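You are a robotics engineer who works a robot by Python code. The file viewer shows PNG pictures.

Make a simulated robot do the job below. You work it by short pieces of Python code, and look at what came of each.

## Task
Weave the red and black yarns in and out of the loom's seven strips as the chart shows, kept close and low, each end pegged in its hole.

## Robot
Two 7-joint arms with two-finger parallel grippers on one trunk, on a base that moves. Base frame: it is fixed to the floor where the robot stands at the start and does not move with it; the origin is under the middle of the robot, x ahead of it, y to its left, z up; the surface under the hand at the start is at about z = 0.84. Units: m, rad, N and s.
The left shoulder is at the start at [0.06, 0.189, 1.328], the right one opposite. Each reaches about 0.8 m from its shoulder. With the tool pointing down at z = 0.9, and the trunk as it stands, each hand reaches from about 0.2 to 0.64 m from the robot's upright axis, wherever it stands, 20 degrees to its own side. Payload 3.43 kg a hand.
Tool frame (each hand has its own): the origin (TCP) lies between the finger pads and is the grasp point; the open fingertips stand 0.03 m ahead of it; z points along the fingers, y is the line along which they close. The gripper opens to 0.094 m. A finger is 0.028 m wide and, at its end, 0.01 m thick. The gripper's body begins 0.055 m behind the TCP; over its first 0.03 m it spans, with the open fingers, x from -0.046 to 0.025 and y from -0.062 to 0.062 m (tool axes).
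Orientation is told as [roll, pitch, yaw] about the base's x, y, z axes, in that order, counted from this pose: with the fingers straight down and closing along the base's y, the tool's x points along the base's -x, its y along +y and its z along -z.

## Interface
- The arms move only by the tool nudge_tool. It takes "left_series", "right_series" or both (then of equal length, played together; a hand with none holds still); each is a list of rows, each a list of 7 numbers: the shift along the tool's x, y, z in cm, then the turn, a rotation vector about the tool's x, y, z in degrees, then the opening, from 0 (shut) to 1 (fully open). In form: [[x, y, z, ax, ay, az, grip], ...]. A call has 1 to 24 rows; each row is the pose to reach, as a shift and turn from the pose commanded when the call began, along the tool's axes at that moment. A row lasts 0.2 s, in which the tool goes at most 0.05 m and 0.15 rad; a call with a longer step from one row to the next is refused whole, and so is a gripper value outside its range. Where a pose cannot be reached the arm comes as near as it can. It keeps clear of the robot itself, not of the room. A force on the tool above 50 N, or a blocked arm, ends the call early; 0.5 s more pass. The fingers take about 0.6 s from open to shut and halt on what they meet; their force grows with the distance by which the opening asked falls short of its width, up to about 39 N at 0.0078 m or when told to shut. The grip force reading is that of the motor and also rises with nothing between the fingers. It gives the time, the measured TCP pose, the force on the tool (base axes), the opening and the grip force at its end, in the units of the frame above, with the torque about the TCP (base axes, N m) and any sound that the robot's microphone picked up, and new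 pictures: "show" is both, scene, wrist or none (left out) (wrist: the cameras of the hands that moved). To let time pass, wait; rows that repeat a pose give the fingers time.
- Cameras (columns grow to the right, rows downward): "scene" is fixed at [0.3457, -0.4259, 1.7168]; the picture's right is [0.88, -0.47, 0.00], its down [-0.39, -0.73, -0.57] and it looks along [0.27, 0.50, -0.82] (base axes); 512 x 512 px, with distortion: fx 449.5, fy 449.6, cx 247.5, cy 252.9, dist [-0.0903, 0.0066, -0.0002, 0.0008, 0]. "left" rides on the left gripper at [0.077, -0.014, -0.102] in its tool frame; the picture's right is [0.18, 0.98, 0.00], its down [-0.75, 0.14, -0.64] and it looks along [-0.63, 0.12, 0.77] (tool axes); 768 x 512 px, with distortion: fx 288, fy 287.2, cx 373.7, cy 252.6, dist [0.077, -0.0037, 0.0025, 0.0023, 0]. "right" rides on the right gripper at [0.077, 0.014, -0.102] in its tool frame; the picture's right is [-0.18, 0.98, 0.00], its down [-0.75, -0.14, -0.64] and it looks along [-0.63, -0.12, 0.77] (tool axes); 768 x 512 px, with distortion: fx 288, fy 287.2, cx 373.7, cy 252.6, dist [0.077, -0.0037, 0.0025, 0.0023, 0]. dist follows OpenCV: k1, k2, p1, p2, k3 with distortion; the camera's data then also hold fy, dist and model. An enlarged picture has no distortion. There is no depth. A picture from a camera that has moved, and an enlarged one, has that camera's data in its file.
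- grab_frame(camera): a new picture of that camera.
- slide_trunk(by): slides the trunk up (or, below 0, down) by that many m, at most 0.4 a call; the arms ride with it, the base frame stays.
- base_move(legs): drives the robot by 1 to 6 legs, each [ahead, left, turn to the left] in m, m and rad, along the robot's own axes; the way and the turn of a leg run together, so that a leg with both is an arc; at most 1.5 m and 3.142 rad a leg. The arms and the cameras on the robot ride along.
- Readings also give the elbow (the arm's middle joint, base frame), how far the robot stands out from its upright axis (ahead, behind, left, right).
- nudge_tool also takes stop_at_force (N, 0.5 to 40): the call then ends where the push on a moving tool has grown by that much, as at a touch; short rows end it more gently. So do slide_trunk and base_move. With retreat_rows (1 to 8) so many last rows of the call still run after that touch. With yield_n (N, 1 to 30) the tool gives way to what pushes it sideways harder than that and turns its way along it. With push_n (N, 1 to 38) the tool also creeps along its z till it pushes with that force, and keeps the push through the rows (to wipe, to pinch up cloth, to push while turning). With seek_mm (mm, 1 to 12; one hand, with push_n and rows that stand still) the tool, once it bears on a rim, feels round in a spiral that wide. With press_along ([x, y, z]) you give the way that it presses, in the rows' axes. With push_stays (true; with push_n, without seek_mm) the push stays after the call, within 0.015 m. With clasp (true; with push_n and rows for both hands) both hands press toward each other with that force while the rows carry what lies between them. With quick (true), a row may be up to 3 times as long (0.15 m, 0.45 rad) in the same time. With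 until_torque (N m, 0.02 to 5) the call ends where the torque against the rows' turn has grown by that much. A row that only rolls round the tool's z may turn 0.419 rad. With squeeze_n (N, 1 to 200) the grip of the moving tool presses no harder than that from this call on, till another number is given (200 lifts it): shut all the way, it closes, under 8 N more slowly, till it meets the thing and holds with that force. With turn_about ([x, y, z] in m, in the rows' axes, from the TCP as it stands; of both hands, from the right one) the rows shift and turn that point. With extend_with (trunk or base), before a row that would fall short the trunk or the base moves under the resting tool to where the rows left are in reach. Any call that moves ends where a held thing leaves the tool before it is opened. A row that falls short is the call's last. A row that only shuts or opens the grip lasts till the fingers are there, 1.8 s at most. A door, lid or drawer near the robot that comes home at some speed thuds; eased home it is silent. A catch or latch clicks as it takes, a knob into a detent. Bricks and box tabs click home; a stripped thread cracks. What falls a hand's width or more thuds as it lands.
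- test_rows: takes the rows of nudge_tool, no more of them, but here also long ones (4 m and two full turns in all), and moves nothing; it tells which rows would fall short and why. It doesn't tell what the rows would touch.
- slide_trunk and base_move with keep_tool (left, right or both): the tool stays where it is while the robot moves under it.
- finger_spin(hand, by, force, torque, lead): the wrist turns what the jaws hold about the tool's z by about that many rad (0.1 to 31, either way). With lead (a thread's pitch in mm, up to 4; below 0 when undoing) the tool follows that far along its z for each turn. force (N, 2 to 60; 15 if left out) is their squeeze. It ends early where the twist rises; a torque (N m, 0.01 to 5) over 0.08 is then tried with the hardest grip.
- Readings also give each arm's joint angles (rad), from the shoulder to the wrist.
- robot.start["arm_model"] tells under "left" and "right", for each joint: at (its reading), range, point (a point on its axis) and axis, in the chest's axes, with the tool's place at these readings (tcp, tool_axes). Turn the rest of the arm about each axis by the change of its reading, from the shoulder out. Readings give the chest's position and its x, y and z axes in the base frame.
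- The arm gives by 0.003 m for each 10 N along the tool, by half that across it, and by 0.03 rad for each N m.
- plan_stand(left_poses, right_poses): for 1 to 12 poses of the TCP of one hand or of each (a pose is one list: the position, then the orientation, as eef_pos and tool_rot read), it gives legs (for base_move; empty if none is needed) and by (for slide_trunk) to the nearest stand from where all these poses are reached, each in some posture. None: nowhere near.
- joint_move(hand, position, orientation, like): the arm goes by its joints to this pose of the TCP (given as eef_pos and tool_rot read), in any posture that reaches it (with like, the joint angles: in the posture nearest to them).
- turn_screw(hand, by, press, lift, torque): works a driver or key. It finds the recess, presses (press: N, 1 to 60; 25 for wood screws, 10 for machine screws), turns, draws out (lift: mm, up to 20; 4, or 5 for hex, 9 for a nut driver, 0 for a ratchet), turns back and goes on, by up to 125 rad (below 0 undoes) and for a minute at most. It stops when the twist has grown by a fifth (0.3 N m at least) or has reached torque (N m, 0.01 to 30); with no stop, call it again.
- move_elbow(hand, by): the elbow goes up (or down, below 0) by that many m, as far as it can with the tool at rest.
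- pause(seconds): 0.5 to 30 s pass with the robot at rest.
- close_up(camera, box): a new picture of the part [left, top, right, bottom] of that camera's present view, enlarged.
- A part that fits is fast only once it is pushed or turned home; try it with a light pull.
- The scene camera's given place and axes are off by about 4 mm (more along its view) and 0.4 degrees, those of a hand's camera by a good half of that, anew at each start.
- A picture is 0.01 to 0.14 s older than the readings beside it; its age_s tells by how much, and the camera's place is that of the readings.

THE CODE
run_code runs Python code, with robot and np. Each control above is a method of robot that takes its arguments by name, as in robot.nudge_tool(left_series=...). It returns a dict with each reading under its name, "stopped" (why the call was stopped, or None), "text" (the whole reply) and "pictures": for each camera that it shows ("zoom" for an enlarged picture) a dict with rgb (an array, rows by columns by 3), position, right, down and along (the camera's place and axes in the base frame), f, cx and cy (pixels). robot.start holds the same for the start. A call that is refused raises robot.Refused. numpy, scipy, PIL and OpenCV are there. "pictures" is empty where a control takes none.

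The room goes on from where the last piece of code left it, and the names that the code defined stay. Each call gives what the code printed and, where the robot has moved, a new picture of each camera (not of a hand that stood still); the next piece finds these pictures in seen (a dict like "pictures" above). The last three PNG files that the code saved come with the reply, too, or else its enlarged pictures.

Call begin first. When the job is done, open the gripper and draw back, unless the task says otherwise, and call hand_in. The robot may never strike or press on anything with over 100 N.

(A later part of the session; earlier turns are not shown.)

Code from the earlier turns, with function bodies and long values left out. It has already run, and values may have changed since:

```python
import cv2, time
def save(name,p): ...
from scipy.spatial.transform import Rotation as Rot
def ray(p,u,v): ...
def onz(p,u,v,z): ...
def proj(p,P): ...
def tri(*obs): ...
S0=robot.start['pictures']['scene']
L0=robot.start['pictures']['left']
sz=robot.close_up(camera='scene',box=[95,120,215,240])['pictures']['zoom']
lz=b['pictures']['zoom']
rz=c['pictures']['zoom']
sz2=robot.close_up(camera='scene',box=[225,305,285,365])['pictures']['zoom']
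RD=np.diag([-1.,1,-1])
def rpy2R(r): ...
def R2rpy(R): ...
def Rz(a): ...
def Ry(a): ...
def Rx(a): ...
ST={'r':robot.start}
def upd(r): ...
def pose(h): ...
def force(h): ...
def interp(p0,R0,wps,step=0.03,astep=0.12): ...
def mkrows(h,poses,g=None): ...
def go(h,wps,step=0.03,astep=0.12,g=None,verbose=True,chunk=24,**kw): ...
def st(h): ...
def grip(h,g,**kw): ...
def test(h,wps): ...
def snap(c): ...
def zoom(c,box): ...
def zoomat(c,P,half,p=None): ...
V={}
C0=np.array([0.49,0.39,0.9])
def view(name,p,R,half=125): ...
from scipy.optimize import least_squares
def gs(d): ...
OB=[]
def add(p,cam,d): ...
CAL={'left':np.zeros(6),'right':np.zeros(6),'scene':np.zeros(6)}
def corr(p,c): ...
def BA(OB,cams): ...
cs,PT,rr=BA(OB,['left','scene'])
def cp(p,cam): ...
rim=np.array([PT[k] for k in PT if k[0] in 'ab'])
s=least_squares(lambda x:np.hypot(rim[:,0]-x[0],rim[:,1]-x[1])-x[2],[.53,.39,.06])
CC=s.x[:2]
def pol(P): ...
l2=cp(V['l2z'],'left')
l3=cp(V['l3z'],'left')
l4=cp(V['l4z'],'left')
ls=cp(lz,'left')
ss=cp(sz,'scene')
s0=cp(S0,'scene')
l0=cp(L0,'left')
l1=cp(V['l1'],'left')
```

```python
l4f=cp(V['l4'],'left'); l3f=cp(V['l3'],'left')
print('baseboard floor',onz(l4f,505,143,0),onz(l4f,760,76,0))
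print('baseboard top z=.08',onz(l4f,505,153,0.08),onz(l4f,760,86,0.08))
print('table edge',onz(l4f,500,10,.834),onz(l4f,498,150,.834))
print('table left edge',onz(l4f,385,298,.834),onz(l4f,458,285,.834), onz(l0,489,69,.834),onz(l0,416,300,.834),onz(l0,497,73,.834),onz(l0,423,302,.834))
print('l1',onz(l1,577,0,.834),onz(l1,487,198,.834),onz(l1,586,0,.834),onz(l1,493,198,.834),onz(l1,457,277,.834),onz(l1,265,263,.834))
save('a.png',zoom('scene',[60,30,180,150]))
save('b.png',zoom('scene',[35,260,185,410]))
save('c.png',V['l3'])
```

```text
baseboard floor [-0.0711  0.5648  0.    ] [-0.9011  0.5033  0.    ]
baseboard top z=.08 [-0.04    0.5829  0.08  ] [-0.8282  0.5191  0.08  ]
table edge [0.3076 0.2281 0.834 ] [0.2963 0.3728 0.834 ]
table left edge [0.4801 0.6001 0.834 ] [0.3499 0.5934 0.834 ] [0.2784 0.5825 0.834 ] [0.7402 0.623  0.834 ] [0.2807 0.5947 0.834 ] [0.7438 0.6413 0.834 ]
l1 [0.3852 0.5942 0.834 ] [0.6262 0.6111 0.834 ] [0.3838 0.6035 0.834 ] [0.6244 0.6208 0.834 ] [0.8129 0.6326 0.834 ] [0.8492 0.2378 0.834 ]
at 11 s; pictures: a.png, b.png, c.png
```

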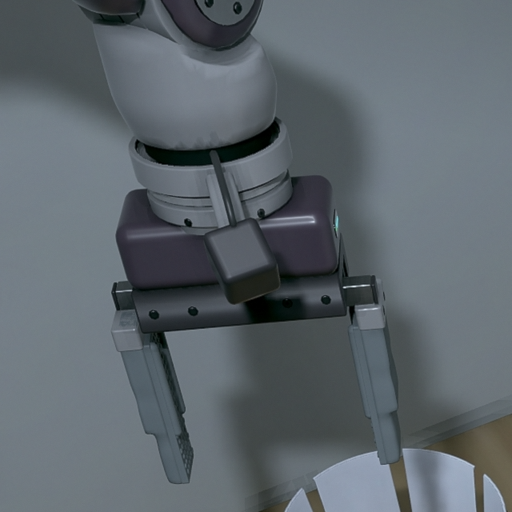

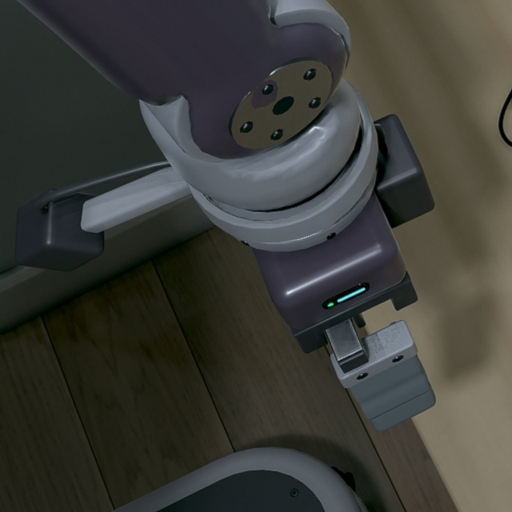

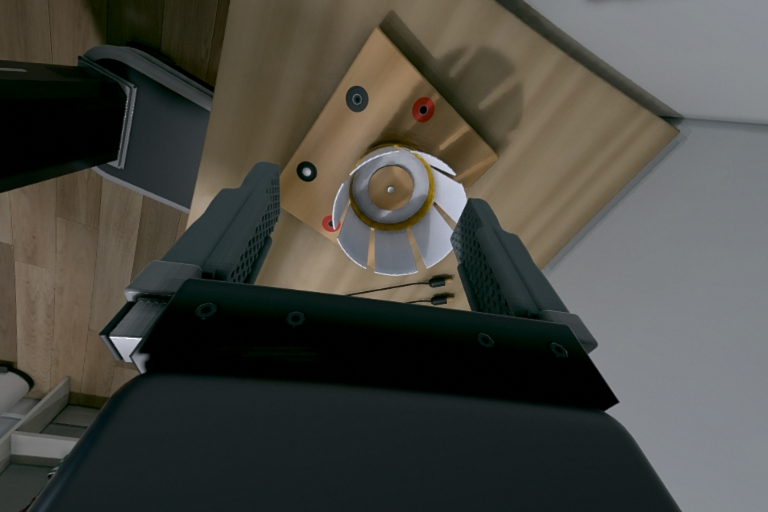

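```python
AM=robot.start['arm_model']
def fk(h,q,chest=None,full=False):
    m=AM[h]; r=ST['r']
    cpos=np.array(r['chest position']) if chest is None else np.array(chest); A=np.array(r['chest axes']).T
    R=np.eye(3);t=np.zeros(3);pts=[];axs=[]
    for i in range(7):
        a=np.array(m['axis'][i]);a=a/np.linalg.norm(a);pt=np.array(m['point'][i])
        pts.append(cpos+A@(R@pt+t)); axs.append(A@R@a)
        Ri=Rot.from_rotvec(a*(q[i]-m['at'][i])).as_matrix()
        t=t+R@(pt-Ri@pt);R=R@Ri
    p=cpos+A@(R@np.array(m['tcp'])+t); Q=A@R@np.array(m['tool_axes']).T
    return (p,Q,np.array(pts),np.array(axs)) if full else (p,Q)
def ik(h,p,R,q0=None,chest=None):
    lo,hi=np.array(AM[h]['range']).T
    q0=np.array(ST['r'][h+'_joint angles']) if q0 is None else np.array(q0)
    q0=np.clip(q0,lo+0.021,hi-0.021)
    def f(q):
        a,B=fk(h,q,chest); return np.r_[(a-p)*10,Rot.from_matrix(B@R.T).as_rotvec(),0.002*(q-q0)]
    s=least_squares(f,q0,bounds=(lo+0.02,hi-0.02),max_nfev=60)
    e=f(s.x); return s.x,np.linalg.norm(e[:3])/10,np.linalg.norm(e[3:6])
def iktrack(h,wps,chest=None,q=None,start=None,pr=True):
    q=ST['r'][h+'_joint angles'] if q is None else q
    p0,R0=start or pose(h)
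    for w in wps:
        me=0;mr=0
        for p,R in interp(p0,R0,[w],0.06,0.3):
            q,e,er=ik(h,p,R,q,chest);me=max(me,e);mr=max(mr,er)
        p0,R0=p,R
        if pr: print(np.round(p,3),'q',q.round(2),'err %.4f %.3f'%(me,mr),'wrist',fk(h,q,chest,True)[2][5].round(3))
    return q
print(fk('left',ST['r']['left_joint angles']),pose('left'))
pv=np.array([0.50,0.17,1.12]); vd=pv-s0['position']; vd/=np.linalg.norm(vd)
xa=np.cross(vd,[0,0,-1.]); xa/=np.linalg.norm(xa); Rv=np.stack([xa,vd,np.cross(xa,vd)],1); print(Rv,np.degrees(R2rpy(Rv)))
iktrack('left',[([0.48,0.25,1.15],RD),(pv,Rv)])
```

```text
(array([0.467 , 0.3268, 1.133 ]), array([[-0.3326, -0.9414, -0.0563],
       [-0.927 ,  0.3373, -0.164 ],
       [ 0.1734, -0.0023, -0.9849]])) (array([0.4684, 0.3277, 1.1311]), array([[-0.3308, -0.9418, -0.0595],
       [-0.9269,  0.3361, -0.1668],
       [ 0.1771,  0.    , -0.9842]]))
[[-0.9699  0.1748 -0.1696]
 [ 0.2435  0.6961 -0.6754]
 [ 0.     -0.6964 -0.7177]] [-44.1384   0.     -14.096 ]
[0.48 0.25 1.15] q [ 0.15  0.59  0.22  1.65  0.    0.68 -0.15] err 0.0000 0.000 wrist [0.48  0.25  1.355]
[0.5  0.17 1.12] q [ 0.23  1.04 -0.22  1.74  0.8   0.94 -1.03] err 0.0039 0.189 wrist [0.501 0.29  1.283]
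at 11 s; pictures: none, as the robot has not moved
```

```python
pv=np.array([0.53,0.17,1.03]); Rv=Rz(-10)@Rx(-25)@RD
iktrack('left',[([0.48,0.22,1.13],RD),(pv,Rv)])
go('left',[([0.48,0.22,1.13],RD),(pv,Rv)],astep=0.14)
grip('left',0.0)
p,R=pose('left')
z1=zoomat('scene',p-R[:,2]*0.07,62); z1c=cp(z1,'scene')
def drawpts(im,p,P,col=(0,255,0),r=2):
    for u,v in proj(p,P):
        if np.isfinite(u) and abs(u)<5000 and abs(v)<5000: cv2.circle(im,(int(round(u)),int(round(v))),r,col,-1)
im=cv2.resize(z1['rgb'],None,fx=2,fy=2,interpolation=cv2.INTER_CUBIC)
def scaled(p,k):
    q=dict(p); q['f']=p['f']*k; q['cx']=(p['cx']+.5)*k-.5; q['cy']=(p['cy']+.5)*k-.5
    if 'fy' in p: q['fy']=p['fy']*k
    q['rgb']=cv2.resize(p['rgb'],None,fx=k,fy=k,interpolation=cv2.INTER_CUBIC); return q
q=scaled(z1c,2); im=q['rgb'].copy()
drawpts(im,q,[p+R@np.array([x,-0.01,z]) for x in (-0.014,0,0.014) for z in (0.03,0.0,-0.03,-0.055)])
drawpts(im,q,[p+R@np.array([x,0,z]) for x in (-0.046,-0.06,-0.07) for z in (-0.055,-0.085,-0.115,-0.145)],(255,0,0))
drawpts(im,q,[p+R@np.array([0.077,-0.014,-0.102])],(255,255,0))
save('a.png',im)
```

```text
[0.48 0.22 1.13] q [ 0.08  0.62  0.25  1.65  0.    0.62 -0.08] err 0.0000 0.000 wrist [0.48  0.22  1.335]
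[0.53 0.17 1.03] q [ 0.14  1.07  0.22  1.22  0.56  0.86 -0.73] err 0.0000 0.000 wrist [0.545 0.255 1.216]
left t 14.5 p [0.5311 0.1711 1.0282] rpy [-24.9   0.  -10.6] F [0.2, 0.6, 0.3] w 0.0938 gf 0.0 q [0.134, 1.061, 0.234, 1.215, 0.555, 0.853, -0.735] el [0.3561, 0.2277, 1.4183]
left t 15.4 p [0.5306 0.1715 1.0296] rpy [-25.    0.1 -10.6] F [0.2, 0.0, 0.8] w 0.0 gf 30.2 q [0.134, 1.065, 0.232, 1.211, 0.555, 0.859, -0.733] el [0.3584, 0.2284, 1.4118]
at 15 s; pictures: scene, left, a.png
```

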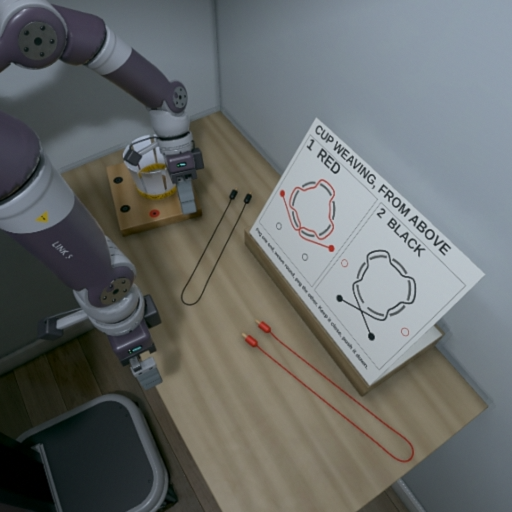

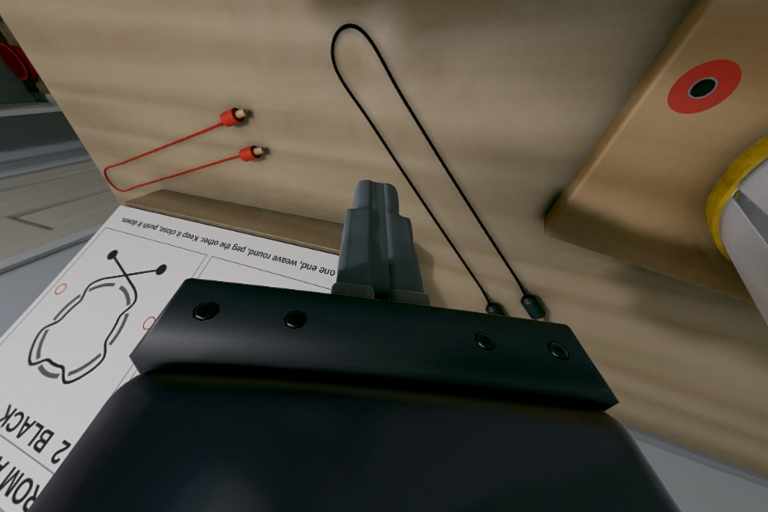

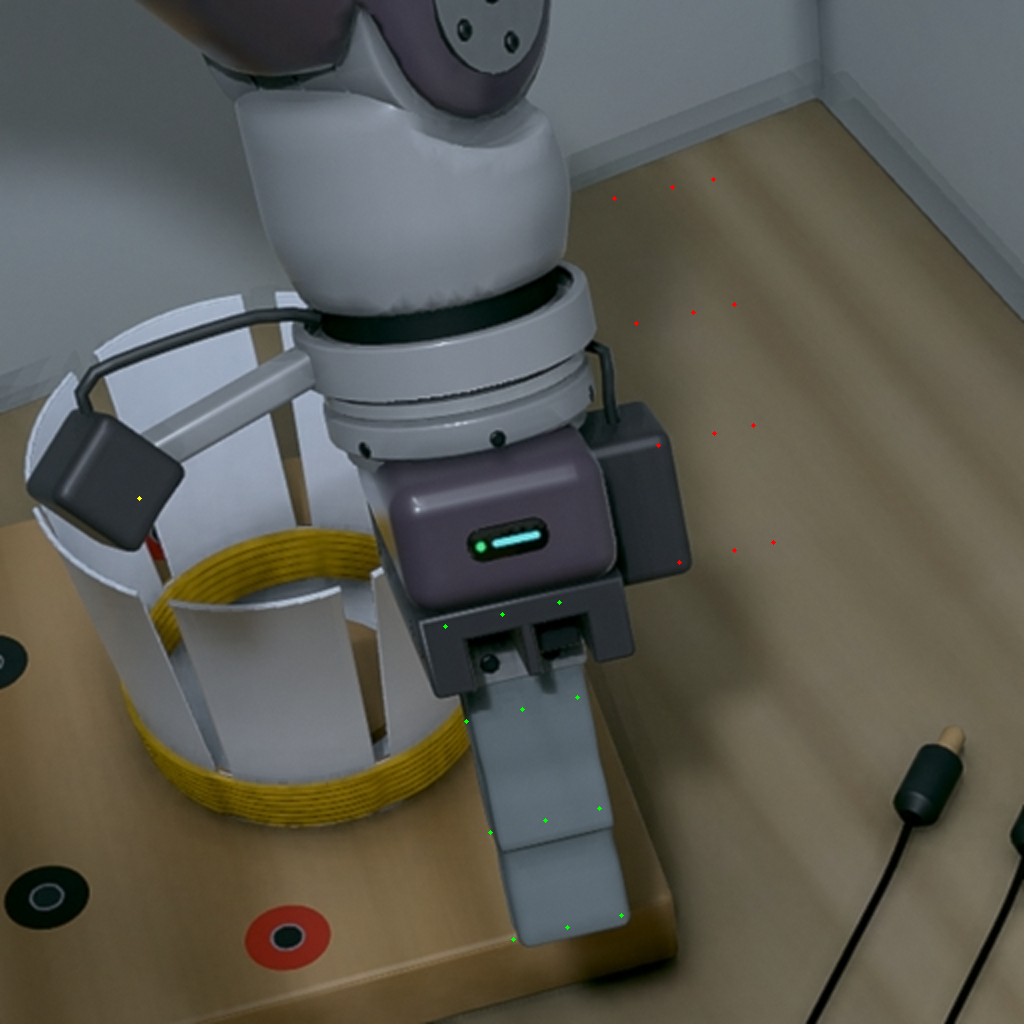

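```python
V['l5']=snap('left'); V['l5z']=zoom('left',[195,90,300,175]); save('c.png',V['l5z'])
go('left',[([0.48,0.25,1.15],RD),([0.36,0.40,1.16],RD)],g=1.0)
iktrack('right',[([0.50,-0.10,1.0],RD),([0.545,-0.10,0.96],Rz(-69)@RD)])
go('right',[([0.52,-0.10,0.99],RD)])
V['r1z']=zoomat('right',[0.555,-0.09,0.843],60); save('a.png',V['r1z'])
go('right',[([0.545,-0.10,0.96],Rz(-69)@RD)],astep=0.14)
V['r2z']=zoomat('right',[0.555,-0.09,0.843],65); save('b.png',V['r2z'])
```

```text
left t 18.6 p [0.3597 0.3976 1.1606] rpy [ 0.1 -0.1  0.2] F [-0.6, -0.7, 0.6] w 0.0937 gf 0.2 q [0.611, 0.387, 0.319, 1.88, -0.003, 0.55, -0.606] el [0.2128, 0.2993, 1.5762]
[ 0.5 -0.1  1. ] q [-0.2   1.03  0.23  1.43 -0.    0.46  0.2 ] err 0.0000 0.000 wrist [ 0.5   -0.1    1.205]
[ 0.545 -0.1    0.96 ] q [-0.18  1.28  0.13  1.14 -0.    0.59  1.39] err 0.0000 0.000 wrist [ 0.545 -0.1    1.165]
right t 21.2 p [ 0.5189 -0.1008  0.9893] rpy [-0.1  0.1 -0.1] F [0.5, 0.1, 0.4] w 0.0941 gf 0.0 q [-0.188, 1.087, 0.22, 1.323, -0.002, 0.513, 0.19] el [0.3552, -0.1334, 1.4138]
right t 23.4 p [ 0.5469 -0.0991  0.9599] rpy [  0.1  -0.1 -69. ] F [0.4, 0.7, 1.6] w 0.0941 gf 0.0 q [-0.182, 1.25, 0.176, 1.127, 0.002, 0.586, 1.386] el [0.3669, -0.1324, 1.3694]
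at 23 s; pictures: scene, right, left, c.png, a.png, b.png
```

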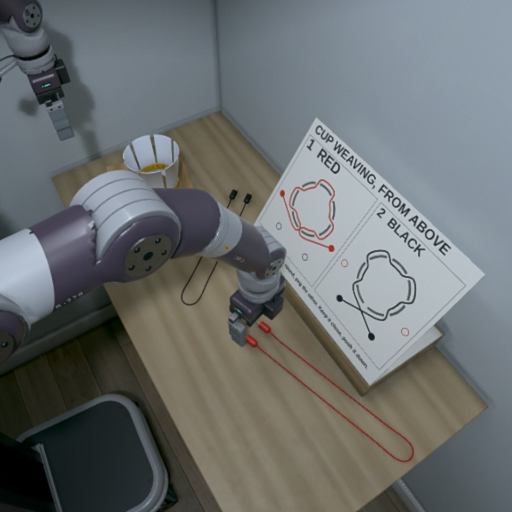

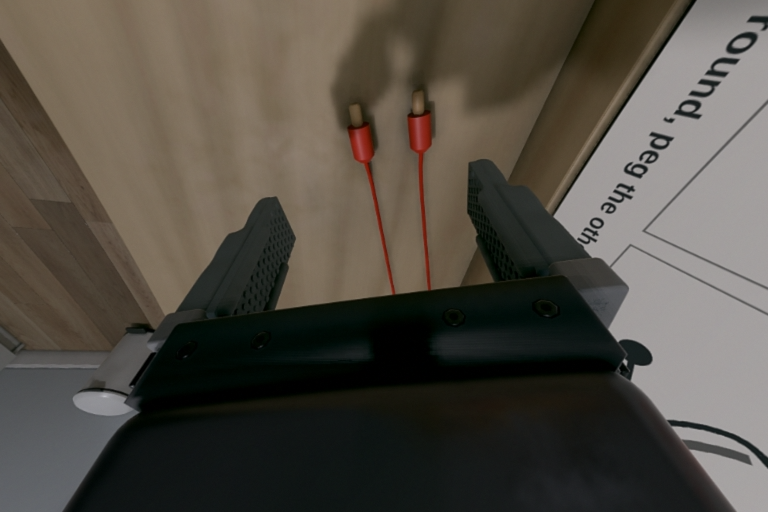

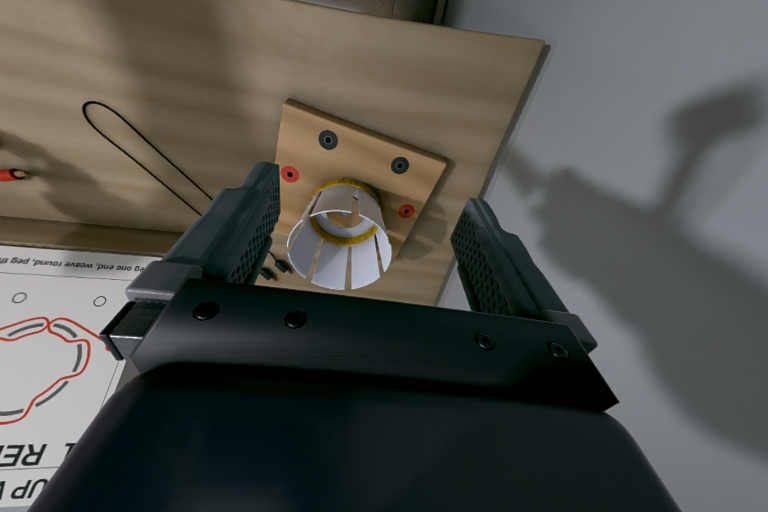

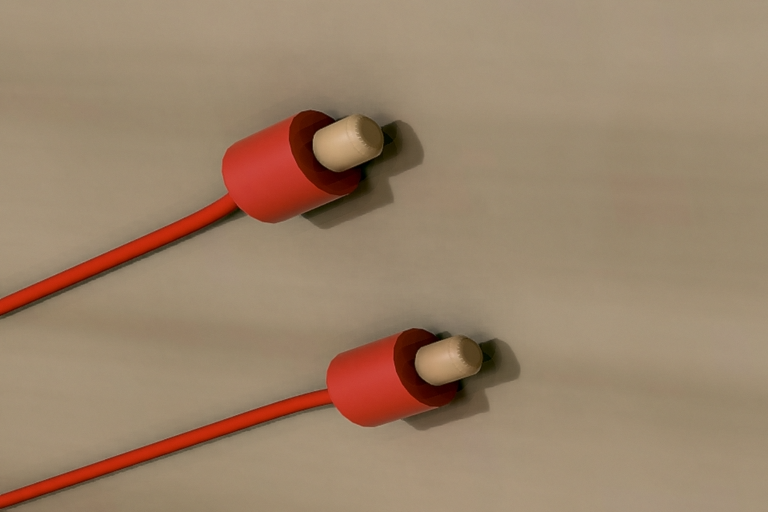

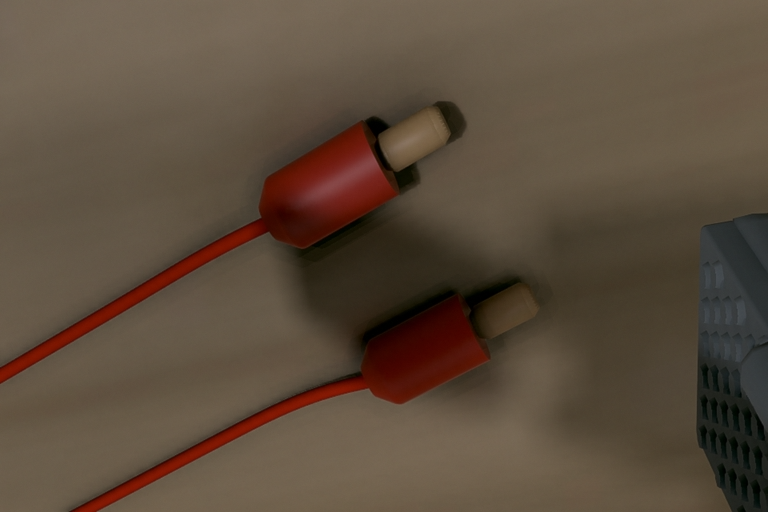

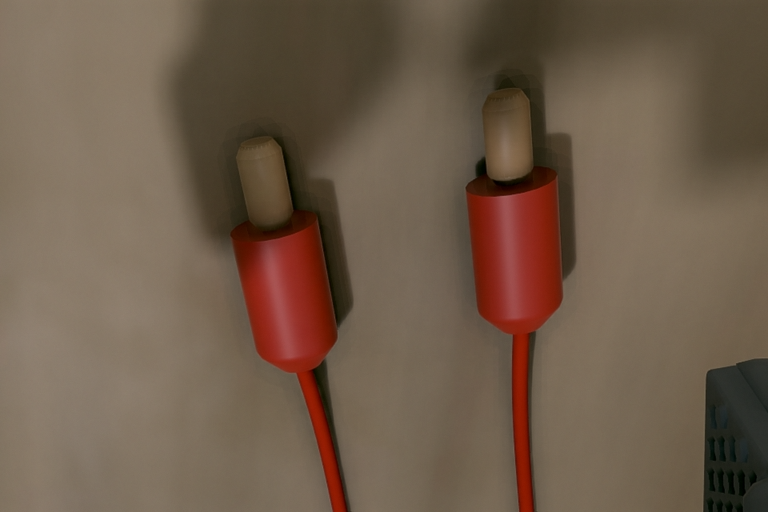

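```python
add(V['l5z'],'left',dict(t1=(369,134),s1=(326,153),t2=(471,355),s2=(428,367)))
add(V['r1z'],'right',dict(t1=(443,121),s1=(381,156),e1=(265,224),t2=(531,298),s2=(474,327),e2=(365,381)))
add(V['r2z'],'right',dict(t1=(257,142),s1=(274,225),e1=(304,368),t2=(506,93),s2=(511.5,181.5),e2=(521,329)))
add(rz,'right',dict(t1=(405,153),s1=(347,178),e1=(233,228),t2=(485,286),s2=(428,306),e2=(318,351)))
add(sz2,'scene',dict(t1=(149,244),s1=(190,277),e1=(271,344),t2=(260,128),s2=(302,161),e2=(381,225)))
cs,PT,rr=BA(OB,['left','scene','right']); print(cs); CAL.update(cs)
for k in ['t1','s1','e1','t2','s2','e2','RL','BL','BR','RR','sc']: print(k,PT[k])
for i in '12': print(np.linalg.norm(PT['t'+i]-PT['s'+i]),np.linalg.norm(PT['e'+i]-PT['s'+i]))
r2=cp(V['r2z'],'right'); z=PT['s2'][2]
d=lambda a,b:np.linalg.norm(onz(r2,*a,z)-onz(r2,*b,z))
print('body',d((466,187),(557,175)),'pin',d((484,140),(532,136)),'yarn',d((513,400),(528.5,400)),'cyl len',d((557,175),(563,295)))
```

```text
rms px 0.9163555037021626 max 2.9033282058765053
{'left': array([-0.    , -0.0017,  0.0019, -0.0027,  0.0055, -0.0063]), 'scene': array([ 0.0013, -0.0011, -0.0018,  0.0048,  0.0075, -0.0003]), 'right': array([ 0.0004, -0.0001,  0.0004, -0.0044, -0.001 , -0.0012])}
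t1 [ 0.5294 -0.0754  0.8492]
s1 [ 0.5342 -0.0881  0.849 ]
e1 [ 0.5435 -0.1133  0.8488]
t2 [ 0.5693 -0.0606  0.849 ]
s2 [ 0.574  -0.0736  0.8485]
e2 [ 0.5828 -0.0985  0.849 ]
RL [0.5118 0.4841 0.8674]
BL [0.4411 0.4545 0.8663]
BR [0.4258 0.3513 0.8663]
RR [0.485  0.3019 0.8664]
sc [0.5284 0.3888 0.8772]
0.013552340241903221 0.026843422499636112
0.013746089435714197 0.026475757625287314
body 0.0157925172838646 pin 0.008146646907174178 yarn 0.003053897670868329 cyl len 0.02104176579785348
at 23 s; pictures: none, as the robot has not moved
```

```python
rim=np.array([PT[k] for k in PT if k[0] in 'ab'])
s=least_squares(lambda x:np.hypot(rim[:,0]-x[0],rim[:,1]-x[1])-x[2],[.53,.39,.06]); CC=s.x[:2]; RT=s.x[2]; ZT=rim[:,2].mean(); print(CC,RT,ZT)
def dirv(a): return np.array([np.cos(np.radians(a)),np.sin(np.radians(a)),0])
c1=PT['s1']-0.011*dirv(110.4)
Rg=Rz(110.4-180)@RD
go('right',[([c1[0],c1[1],0.90],Rg)],g=0.36)
go('right',[([c1[0],c1[1],0.882],Rg)],step=0.01)
r=go('right',[([c1[0],c1[1],0.864],Rg)],step=0.002,stop_at_force=3)
print(r['text'][:600])
save('a.png',zoomat('right',c1,70))
```

```text
[0.5283 0.3888] 0.06672470921041028 0.9750902097538522
right t 24.6 p [ 0.5363 -0.0998  0.9006] rpy [ -0.1   0.  -69.5] F [0.1, 0.4, -0.4] w 0.0339 gf 0.0 q [-0.185, 1.412, 0.18, 1.014, 0.002, 0.536, 1.396] el [0.3697, -0.1294, 1.3218]
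right t 25.5 p [ 0.5388 -0.0977  0.8816] rpy [ -0.1   0.1 -69.5] F [0.9, 0.4, 0.1] w 0.0339 gf 0.0 q [-0.188, 1.487, 0.161, 0.944, 0.002, 0.552, 1.398] el [0.3664, -0.1279, 1.3]
STOP stopped in row 8 (right hand): the force on the tool changed by as much as was asked; the commanded pose now lies on the row's line, as far along as the tool got err 0.0057
right t 27.5 p [ 0.5389 -0.0987  0.8696] rpy [ -0.1   0.1 -69.5] F [-0.2, -0.3, 0.6] w 0.0339 gf 0.0 q [-0.187, 1.534, 0.148, 0.901, 0.003, 0.557, 1.396] el [0.3686, -0.1313, 1.2866]
time: 27.5
left_eef_pos: [0.3581, 0.3968, 1.1605]
left_tool_rot: [0.002, -0.002, 0.004]
left_force: [-0.5, 0.7, 0.0]
left_ft_torque: [-0.02, -0.02, 0.0]
left_grip_width: 0.0937
left_gripper_force: 0.1
left_joint angles: [0.611, 0.387, 0.319, 1.881, -0.003, 0.55, -0.604]
left_elbow: [0.216, 0.2947, 1.5779]
right_eef_pos: [0.5389, -0.0987, 0.8696]
right_tool_rot: [-0.002, 0.002, -1.213]
right_force: [-0.2, -0.3, 0.6]
right_ft_torque: [-0.01, -0.01, -0.01]
right_grip_width: 0.0339
right_gripper_force: 0.0
right_joint angles: [-0.187, 1.534, 0.148, 0.901, 0.003, 0.557, 1.396]
right_elbow: [0.3686,
at 28 s; pictures: scene, right, a.png
```

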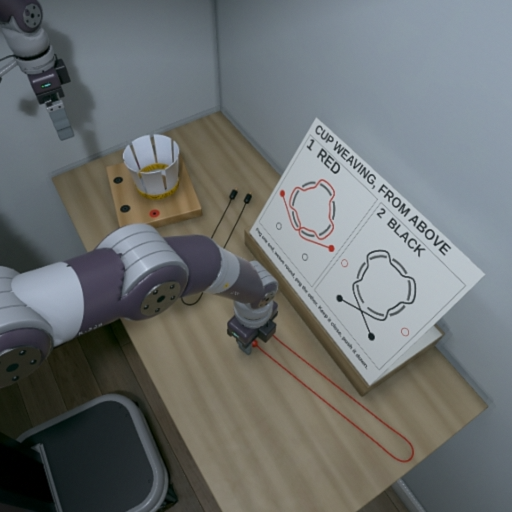

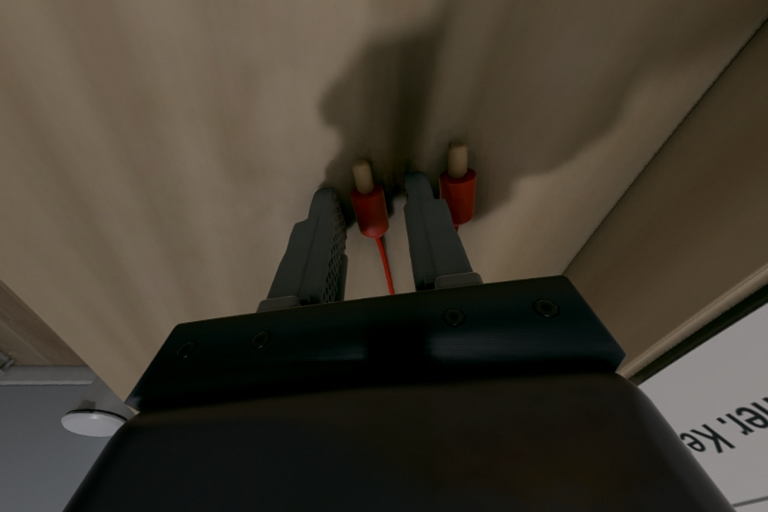

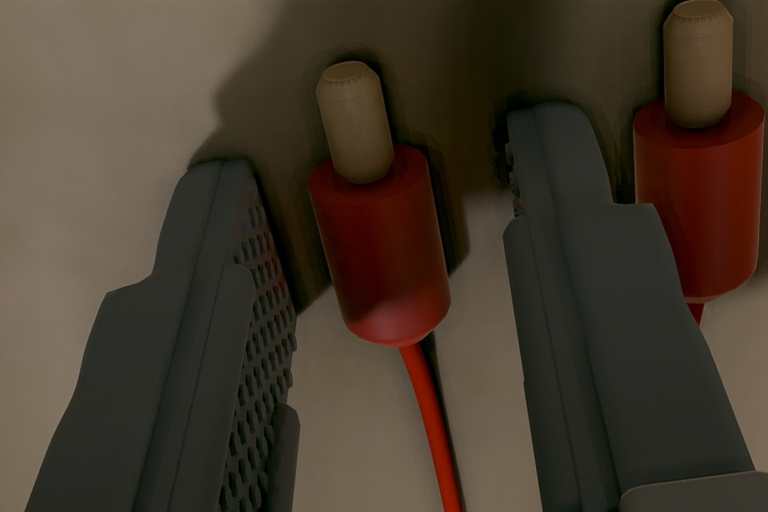

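```python
ZTAB=0.8396
p,R=pose('right')
go('right',[(p+[0,0,0.0012],R)])
grip('right',0.0,squeeze_n=15)
Rp=Rz(-90)@RD
iktrack('right',[([0.535,-0.09,0.895],Rg),([0.42,-0.02,0.895],Rz(-60)@RD),([0.395,0.17,0.895],Rp)])
go('right',[([0.535,-0.09,0.895],Rg),([0.42,0.0,0.895],Rz(-70)@RD),([0.395,0.17,0.895],Rp)],step=0.02)
go('right',[([0.395,0.17,0.878],Rp)],step=0.01)
go('right',[([0.395,0.17,0.8712],Rp)],step=0.002,stop_at_force=4)
```

```text
right t 27.9 p [ 0.5382 -0.0983  0.871 ] rpy [  0.    0.  -69.5] F [-0.2, 0.7, 0.5] w 0.0339 gf 0.1 q [-0.185, 1.524, 0.154, 0.911, 0.002, 0.552, 1.396] el [0.366, -0.1339, 1.2889]
right t 29.3 p [ 0.5384 -0.0982  0.8712] rpy [  0.2  -0.1 -69.5] F [-1.0, 0.8, -0.3] w 0.0148 gf 14.5 q [-0.187, 1.52, 0.155, 0.913, -0.002, 0.546, 1.401] el [0.366, -0.1339, 1.2889]
[ 0.535 -0.09   0.895] q [-0.21  1.44  0.18  0.99 -0.    0.54  1.42] err 0.0000 0.000 wrist [ 0.535 -0.09   1.1  ]
[ 0.42  -0.02   0.895] q [-0.44  1.19  0.39  1.36 -0.    0.21  1.49] err 0.0000 0.000 wrist [ 0.42 -0.02  1.1 ]
[0.395 0.17  0.895] q [-0.82  1.46  0.16  0.96 -0.    0.57  2.39] err 0.0000 0.000 wrist [0.395 0.17  1.1  ]
right t 33.7 p [0.3944 0.1714 0.8948] rpy [  0.1  -0.1 -90.1] F [-0.5, 0.1, -0.3] w 0.0148 gf 13.9 q [-0.822, 1.443, 0.183, 0.951, -0.002, 0.562, 2.396] el [0.2758, 0.039, 1.3104]
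right t 34.6 p [0.3945 0.1693 0.8794] rpy [  0.1  -0.1 -90.1] F [0.3, 0.0, -0.1] w 0.0148 gf 14.2 q [-0.819, 1.499, 0.171, 0.902, -0.002, 0.565, 2.393] el [0.2704, 0.0403, 1.2964]
right t 35.9 p [0.3966 0.1699 0.8718] rpy [ -0.1  -0.1 -90.1] F [0.5, -0.4, 0.0] w 0.0148 gf 14.3 q [-0.819, 1.539, 0.157, 0.864, -0.002, 0.579, 2.391] el [0.2729, 0.0368, 1.2848]
at 36 s; pictures: scene, right
```

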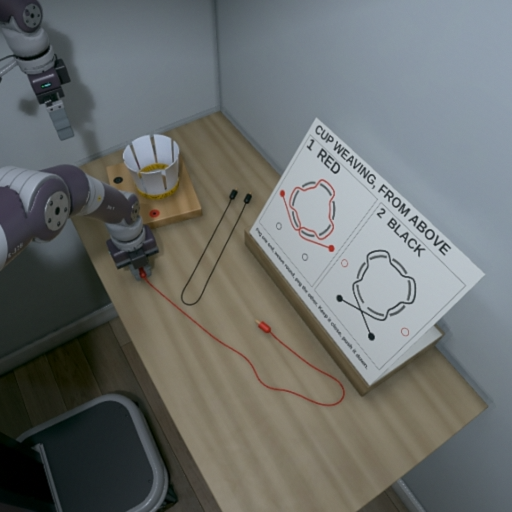

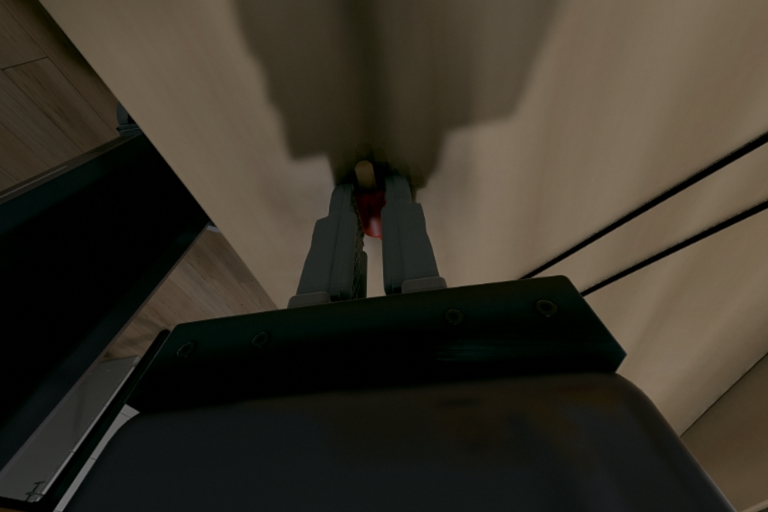

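```python
grip('right',0.34)
p,R=pose('right')
go('right',[(p+[0,0,0.06],R)])
save('a.png',zoomat('right',[0.395,0.17,0.848],70))
c2=PT['s2']-0.011*dirv(109.5); Rg=Rz(109.5-180)@RD
go('right',[([0.46,0.0,0.94],Rg),([c2[0],c2[1],0.92],Rg)])
zz=cp(zoomat('right',c2,70),'right'); im=zz['rgb'].copy(); drawpts(im,zz,[PT['t2'],PT['s2'],PT['e2']]); save('b.png',im)
```

```text
right t 36.6 p [0.3963 0.1698 0.8717] rpy [ -0.1  -0.2 -90.1] F [-0.4, 0.2, 0.0] w 0.032 gf 0.0 q [-0.819, 1.539, 0.157, 0.864, -0.002, 0.579, 2.393] el [0.2729, 0.0368, 1.2848]
right t 37.5 p [0.3966 0.1704 0.9301] rpy [  0.1  -0.1 -90.1] F [0.2, -0.6, -0.4] w 0.032 gf 0.0 q [-0.817, 1.319, 0.211, 1.042, -0.002, 0.565, 2.391] el [0.2754, 0.0387, 1.3444]
right t 40.4 p [ 0.5781 -0.0837  0.9202] rpy [ -0.1   0.4 -70.2] F [0.7, 0.2, 0.6] w 0.032 gf 0.1 q [-0.197, 1.522, 0.093, 0.771, 0.007, 0.757, 1.417] el [0.3712, -0.1268, 1.2997]
at 40 s; pictures: scene, right, a.png, b.png
```

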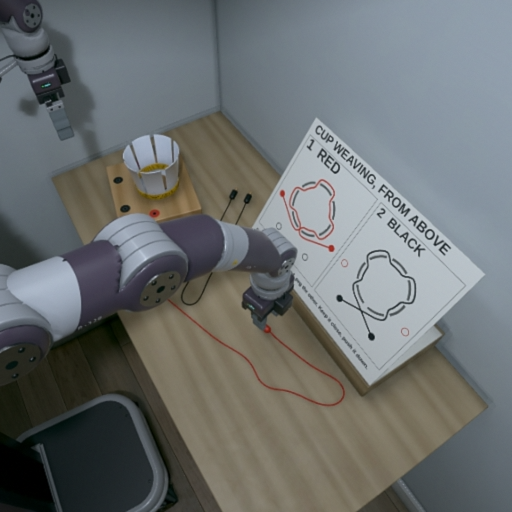

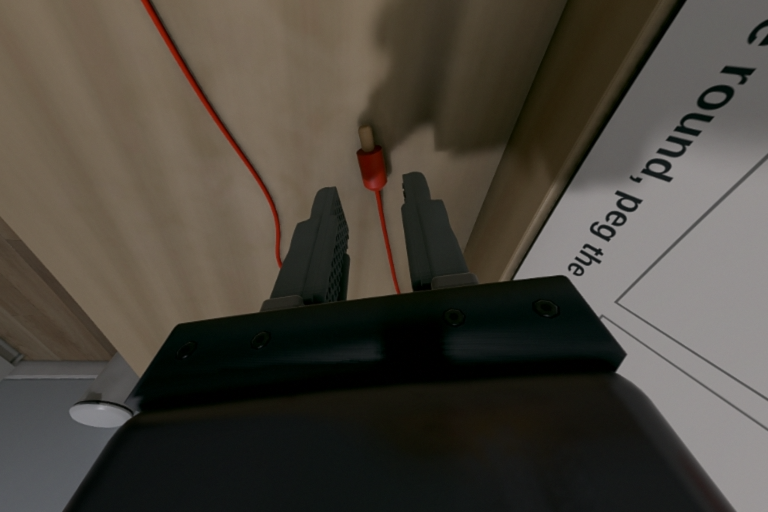

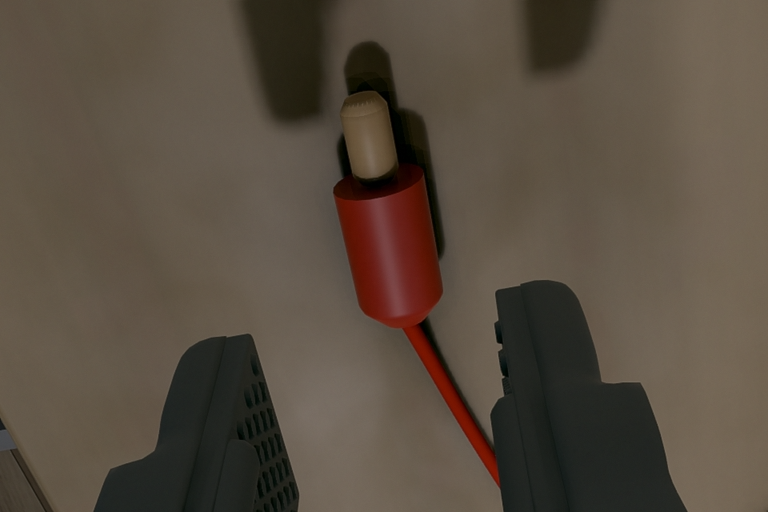

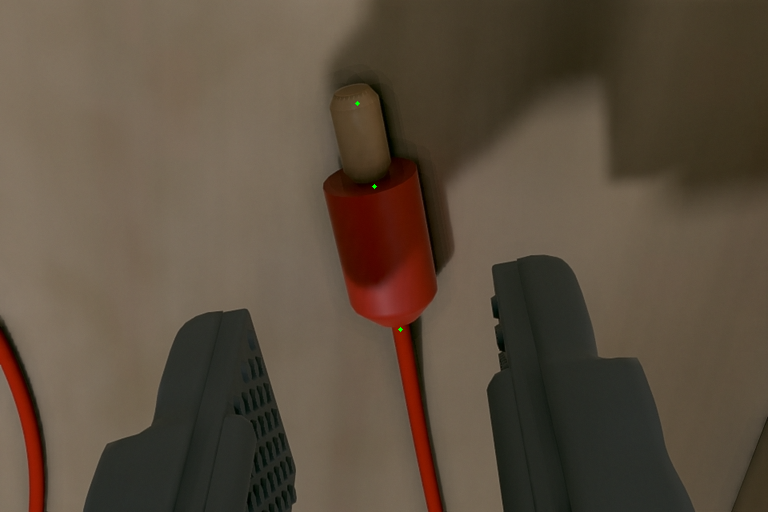

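```python
Rp=Rz(-90)@RD
iktrack('right',[([c2[0],c2[1],0.871],Rg),([c2[0],c2[1],0.895],Rg),([0.455,0.18,0.90],Rp),([0.455,0.18,0.871],Rp)])
r=robot.test_rows(right_series=mkrows('right',[([c2[0],c2[1],0.871],Rg),([0.455,0.18,0.871],Rp)])); print(r['text'])
```

```text
[ 0.578 -0.084  0.871] q [-0.2   1.8  -0.03  0.53 -0.    0.84  1.43] err 0.0000 0.000 wrist [ 0.578 -0.084  1.076]
[ 0.578 -0.084  0.895] q [-0.2   1.65  0.03  0.67 -0.    0.78  1.43] err 0.0000 0.000 wrist [ 0.578 -0.084  1.1  ]
[0.455 0.18  0.9  ] q [-0.75  1.74 -0.04  0.57 -0.    0.87  2.32] err 0.0000 0.000 wrist [0.455 0.18  1.105]
[0.455 0.18  0.871] q [-0.75  1.99 -0.21  0.41 -0.    0.94  2.32] err 0.0008 0.017 wrist [0.452 0.177 1.076]
right hand would fall short: row 2 (row 2: the arm would meet the robot's body; short by 0.02 m and 0.017 rad; the last pose is in reach with the trunk moved by -0.15 m; with extend_with the robot looks for a place from which the rows are in reach)
at 40 s; pictures: scene
```

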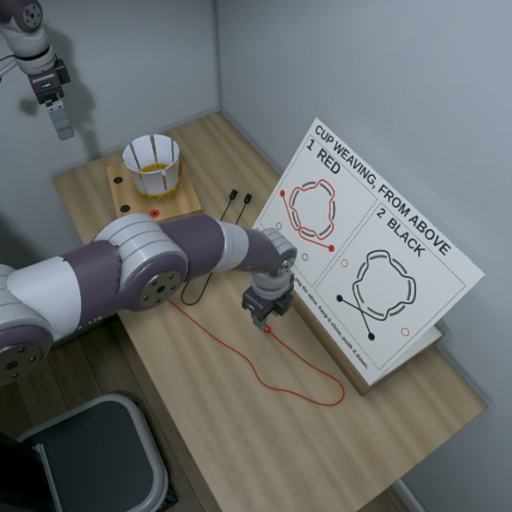

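```python
r=robot.test_rows(right_series=mkrows('right',[([c2[0],c2[1],0.871],Rg),([0.447,0.125,0.895],Rp),([0.447,0.125,0.871],Rp)])); print(r['text'])
if 'short' not in r['text']:
    go('right',[([c2[0],c2[1],0.882],Rg)],step=0.015)
    go('right',[([c2[0],c2[1],0.8712],Rg)],step=0.003,stop_at_force=4)
    grip('right',0.0,squeeze_n=15)
    go('right',[([c2[0]-0.005,c2[1],0.895],Rg),([0.45,0.0,0.895],Rz(-75)@RD),([0.447,0.125,0.895],Rp)],step=0.02)
    go('right',[([0.447,0.125,0.878],Rp)],step=0.01)
    go('right',[([0.447,0.125,0.8712],Rp)],step=0.002,stop_at_force=4)
    grip('right',0.34)
    go('right',[([0.447,0.125,0.95],Rp)])
    go('right',[([0.40,-0.05,1.05],Rz(-45)@RD),([0.28,-0.33,1.10],RD)],g=1.0)
```

```text
every row is in reach
right t 41.4 p [ 0.5782 -0.0841  0.8822] rpy [ -0.1  -0.2 -70.6] F [-0.1, -0.3, 0.1] w 0.032 gf 0.1 q [-0.199, 1.709, 0.026, 0.606, -0.003, 0.799, 1.435] el [0.3621, -0.1275, 1.2539]
right t 42.8 p [ 0.5778 -0.0829  0.8694] rpy [  0.1   0.  -70.2] F [-0.4, 0.3, 0.7] w 0.032 gf 0.1 q [-0.199, 1.773, 0.0, 0.55, 0.002, 0.815, 1.426] el [0.3579, -0.13, 1.2353]
right t 44.6 p [ 0.5768 -0.0838  0.8712] rpy [ -0.2   0.2 -70.4] F [0.9, 1.1, 0.8] w 0.0151 gf 12.4 q [-0.197, 1.785, -0.009, 0.538, 0.003, 0.827, 1.424] el [0.3547, -0.1276, 1.2327]
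right t 48.5 p [0.4463 0.1259 0.8944] rpy [  0.2   0.  -90. ] F [0.1, -0.6, 0.1] w 0.0151 gf 12.3 q [-0.682, 1.459, 0.208, 0.864, -0.003, 0.606, 2.258] el [0.3011, 0.01, 1.2999]
right t 49.2 p [0.4471 0.1241 0.8765] rpy [  0.2   0.  -89.9] F [-0.2, 0.7, -0.1] w 0.0151 gf 12.5 q [-0.681, 1.522, 0.192, 0.813, -0.003, 0.607, 2.255] el [0.3026, 0.01, 1.286]
STOP stopped in row 2 (right hand): the force on the tool changed by as much as was asked; the commanded pose now lies on the row's line, as far along as the tool got err 0.0054
right t 50.1 p [0.4471 0.1252 0.8766] rpy [  0.2   0.  -89.9] F [-0.6, -1.0, 1.0] w 0.0151 gf 12.6 q [-0.681, 1.529, 0.188, 0.806, -0.003, 0.613, 2.255] el [0.3012, 0.0061, 1.284]
right t 50.7 p [0.448  0.1259 0.8763] rpy [  0.1  -0.1 -89.9] F [0.1, -0.3, -0.4] w 0.0319 gf 0.0 q [-0.682, 1.531, 0.187, 0.805, -0.003, 0.616, 2.257] el [0.3012, 0.0061, 1.284]
right t 52.5 p [0.4462 0.1248 0.9477] rpy [ -0.3   0.2 -90.1] F [0.4, 1.0, -0.2] w 0.0319 gf 0.0 q [-0.679, 1.258, 0.258, 1.016, 0.01, 0.606, 2.243] el [0.2982, 0.0066, 1.3558]
right t 56.6 p [ 0.2796 -0.3301  1.1019] rpy [ 0.1 -0.2  0.1] F [-0.2, -0.4, 0.4] w 0.094 gf 0.0 q [0.576, 0.23, 0.618, 2.112, 0.017, 0.18, -0.595] el [0.2108, -0.2864, 1.5683]
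at 57 s; pictures: scene, right
```

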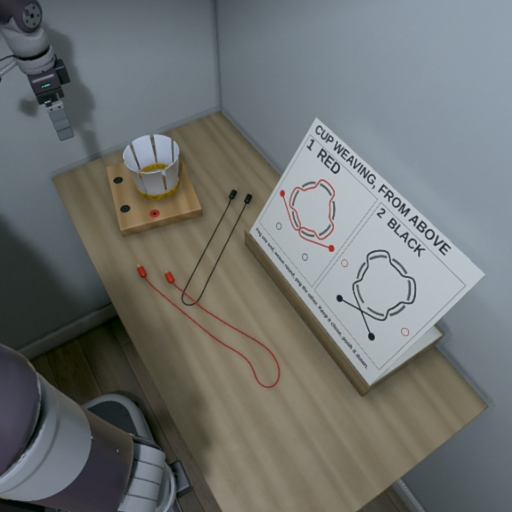

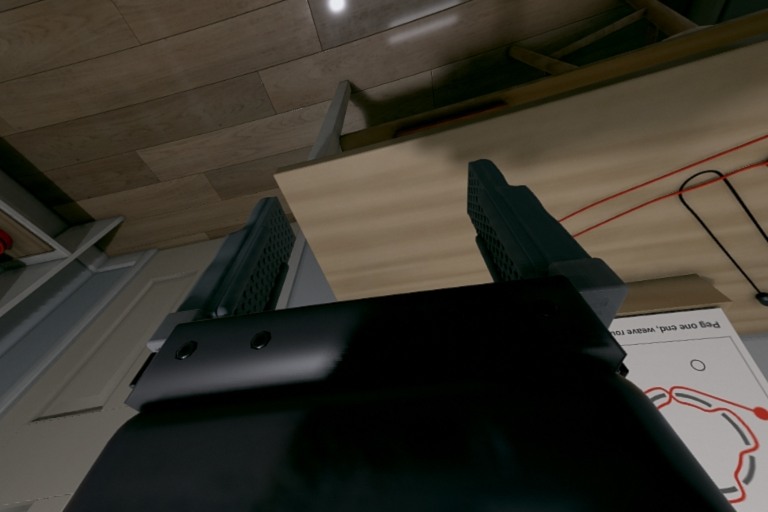

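```python
ZB=0.865
def boxpts(x0,x1,y0,y1,z0,z1,s=0.008):
    g=[np.linspace(a,b,max(2,int(abs(b-a)/s)+2)) for a,b in((x0,x1),(y0,y1),(z0,z1))]
    P=np.stack(np.meshgrid(*g,indexing='ij'),-1); m=np.zeros(P.shape[:3],bool); m[[0,-1]]=1;m[:,[0,-1]]=1;m[:,:,[0,-1]]=1
    return P[m]
def cylpts(r,z0,z1):
    return np.array([[r*np.cos(a),r*np.sin(a),z] for a in np.linspace(0,2*np.pi,24,endpoint=False) for z in np.linspace(z0,z1,8)])
def gripper_pts(w,h='left'):
    s=-1 if h=='left' else 1
    F=np.vstack([boxpts(-.014,.014,k*w/2,k*(w/2+.01),0,.03) for k in(1,-1)]+[boxpts(-.014,.014,k*w/2,k*(w/2+.016),-.055,0.002) for k in(1,-1)])
    B=np.vstack([boxpts(-.025,.025,-.058,.058,-.075,-.055),boxpts(-.028,.028,-.058,.058,-.11,-.075),boxpts(-.048,-.025,-.022,.022,-.105,-.058),cylpts(.038,-.14,-.11),cylpts(.046,-.25,-.14),boxpts(.068,.108,s*.016-.02,s*.016+.02,-.133,-.09)])
    return F,B
BASEC=np.array([[0.4271,0.5187],[0.394,0.2925],[0.5933,0.2626],[0.6265,0.489]])
def cup_r(z): return 0.0565+(RT-0.0565)*(z-0.889)/(ZT-0.889)
def clear_pts(P):
    r=np.hypot(P[:,0]-CC[0],P[:,1]-CC[1]); zc=np.clip(P[:,2],ZB,ZT)
    cup=np.hypot(r-cup_r(zc),P[:,2]-zc).min()
    wall=(0.578+0.074*P[:,0]-P[:,1]).min(); back=(0.82-P[:,0]).min()
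    u=(BASEC[3]-BASEC[0]);lu=np.linalg.norm(u);u/=lu;v=(BASEC[0]-BASEC[1]);lv=np.linalg.norm(v);v/=lv
    a=(P[:,:2]-BASEC[1])@u;b=(P[:,:2]-BASEC[1])@v
    da=np.maximum(np.maximum(-a,a-lu),0);db=np.maximum(np.maximum(-b,b-lv),0);dz=P[:,2]-ZB
    base=np.where((da>0)|(db>0),np.sqrt(da**2+db**2+np.maximum(dz,0)**2),dz).min()
    return dict(cup=cup,wall=wall,back=back,base=base,table=P[:,2].min()-ZTAB)
def clearance(p,R,w=0.016,h='left',pr=True):
    F,B=gripper_pts(w,h); a=clear_pts(F@R.T+p); b=clear_pts(B@R.T+p)
    if pr: print('fingers',{k:round(float(v)*1000) for k,v in a.items()},'body',{k:round(float(v)*1000) for k,v in b.items()})
    return a,b
TH=60.
def pick_pose(sh,az,th=TH,gap=0.0013,ahead=0.0125):
    # sh: centre of the peg's shoulder; the lowest finger corner sits 'ahead' behind it
    R=Rz(az-180)@Ry(th)@RD
    A=np.array([sh[0],sh[1],ZTAB+gap])-ahead*dirv(az)
    return A-R@np.array([-0.014,0,0.03]),R
sh=np.array([0.396,0.181,ZTAB+0.008]); pp,Rp=pick_pose(sh,90); print(pp); clearance(pp,Rp,0.034)
sh_t=Rp.T@(sh-pp); print('shoulder in tool',sh_t)
def ins_pose(hole,yaw,sh_t,th=TH,dz=0):
    R=Rz(yaw)@Ry(th-90)@RD; return np.array([hole[0],hole[1],ZB+dz])-R@sh_t,R
for yaw in (0,-10,-15,-20,-25,-30,-40):
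    p,R=ins_pose(PT['RL'],yaw,sh_t); print(yaw,end=' '); clearance(p,R,0.03)
for q0 in ([0,1.2,0.3,1.2,1.2,-1.2,0],[0,1.2,0.3,1.2,-1.2,-1.2,0],[0,1.2,.3,1.2,-1.2,-1.2,2.5],[0,1.2,.3,1.2,1.2,-1.2,-2.5]):
    print(ik('left',pp,Rp,q0))
for q0 in ([0.7,1.2,0.3,1.2,1.5,-.5,0],[0.7,1.2,0.3,1.2,-1.5,-.5,0],[0.7,1.2,0.3,1.2,1.5,.5,-1.5],[0.7,1.2,0.3,1.2,-1.5,.5,1.5]):
    print(ik('left',*ins_pose(PT['RL'],-22,sh_t),q0))
```

```text
[0.396  0.1495 0.868 ]
fingers {'cup': 178, 'wall': 423, 'back': 391, 'base': 105, 'table': 1} body {'cup': 224, 'wall': 479, 'back': 366, 'base': 175, 'table': 16}
shoulder in tool [-0.0019  0.      0.0375]
0 fingers {'cup': 10, 'wall': 96, 'back': 301, 'base': -1, 'table': 24} body {'cup': 1, 'wall': 66, 'back': 316, 'base': 67, 'table': 81}
-10 fingers {'cup': 14, 'wall': 87, 'back': 297, 'base': -1, 'table': 24} body {'cup': 3, 'wall': 50, 'back': 312, 'base': 67, 'table': 81}
-15 fingers {'cup': 16, 'wall': 83, 'back': 295, 'base': -1, 'table': 24} body {'cup': 9, 'wall': 38, 'back': 310, 'base': 67, 'table': 81}
-20 fingers {'cup': 17, 'wall': 79, 'back': 293, 'base': -1, 'table': 24} body {'cup': 14, 'wall': 27, 'back': 308, 'base': 67, 'table': 81}
-25 fingers {'cup': 18, 'wall': 75, 'back': 292, 'base': -1, 'table': 24} body {'cup': 19, 'wall': 16, 'back': 306, 'base': 67, 'table': 81}
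-30 fingers {'cup': 19, 'wall': 72, 'back': 290, 'base': -1, 'table': 24} body {'cup': 21, 'wall': 6, 'back': 302, 'base': 67, 'table': 81}
-40 fingers {'cup': 22, 'wall': 68, 'back': 287, 'base': -1, 'table': 24} body {'cup': 25, 'wall': -13, 'back': 291, 'base': 67, 'table': 81}
(array([-0.5706,  1.6143,  0.512 ,  0.6709,  2.2676, -1.2518,  2.837 ]), np.float64(3.105811924089614e-07), np.float64(1.2640911573553322e-05))
(array([-0.5443,  1.7921, -0.2157,  1.458 , -1.0243,  0.9399, -0.0789]), np.float64(0.0027587024417379874), np.float64(0.16865396678084446))
(array([-0.5706,  1.7101,  0.232 ,  0.9256,  2.2482, -1.2071,  2.8948]), np.float64(8.906445799696751e-06), np.float64(1.3239891298966317e-05))
(array([-0.5979,  1.8337, -0.2158,  1.4644,  2.0078, -1.0111, -2.982 ]), np.float64(0.005266541678136599), np.float64(0.21432719218901222))
(array([ 0.7923,  1.619 , -0.0501,  1.0569, -2.0848, -0.5595,  1.0358]), np.float64(1.4834170905837933e-06), np.float64(5.731441962407872e-05))
(array([ 0.7923,  1.575 ,  0.0473,  0.9948, -2.0969, -0.5638,  1.0501]), np.float64(6.514267623895746e-07), np.float64(2.190984652873007e-05))
(array([ 0.7922,  1.51  ,  0.2033,  0.8808,  1.0139,  0.5754, -2.0548]), np.float64(1.4897982466562104e-07), np.float64(3.6481912540758136e-06))
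(array([ 0.7923,  1.5365,  0.1376,  0.9313, -2.1128, -0.5698,  1.0689]), np.float64(3.0598769345006767e-07), np.float64(1.063511049870616e-05))
at 57 s; pictures: none, as the robot has not moved
```

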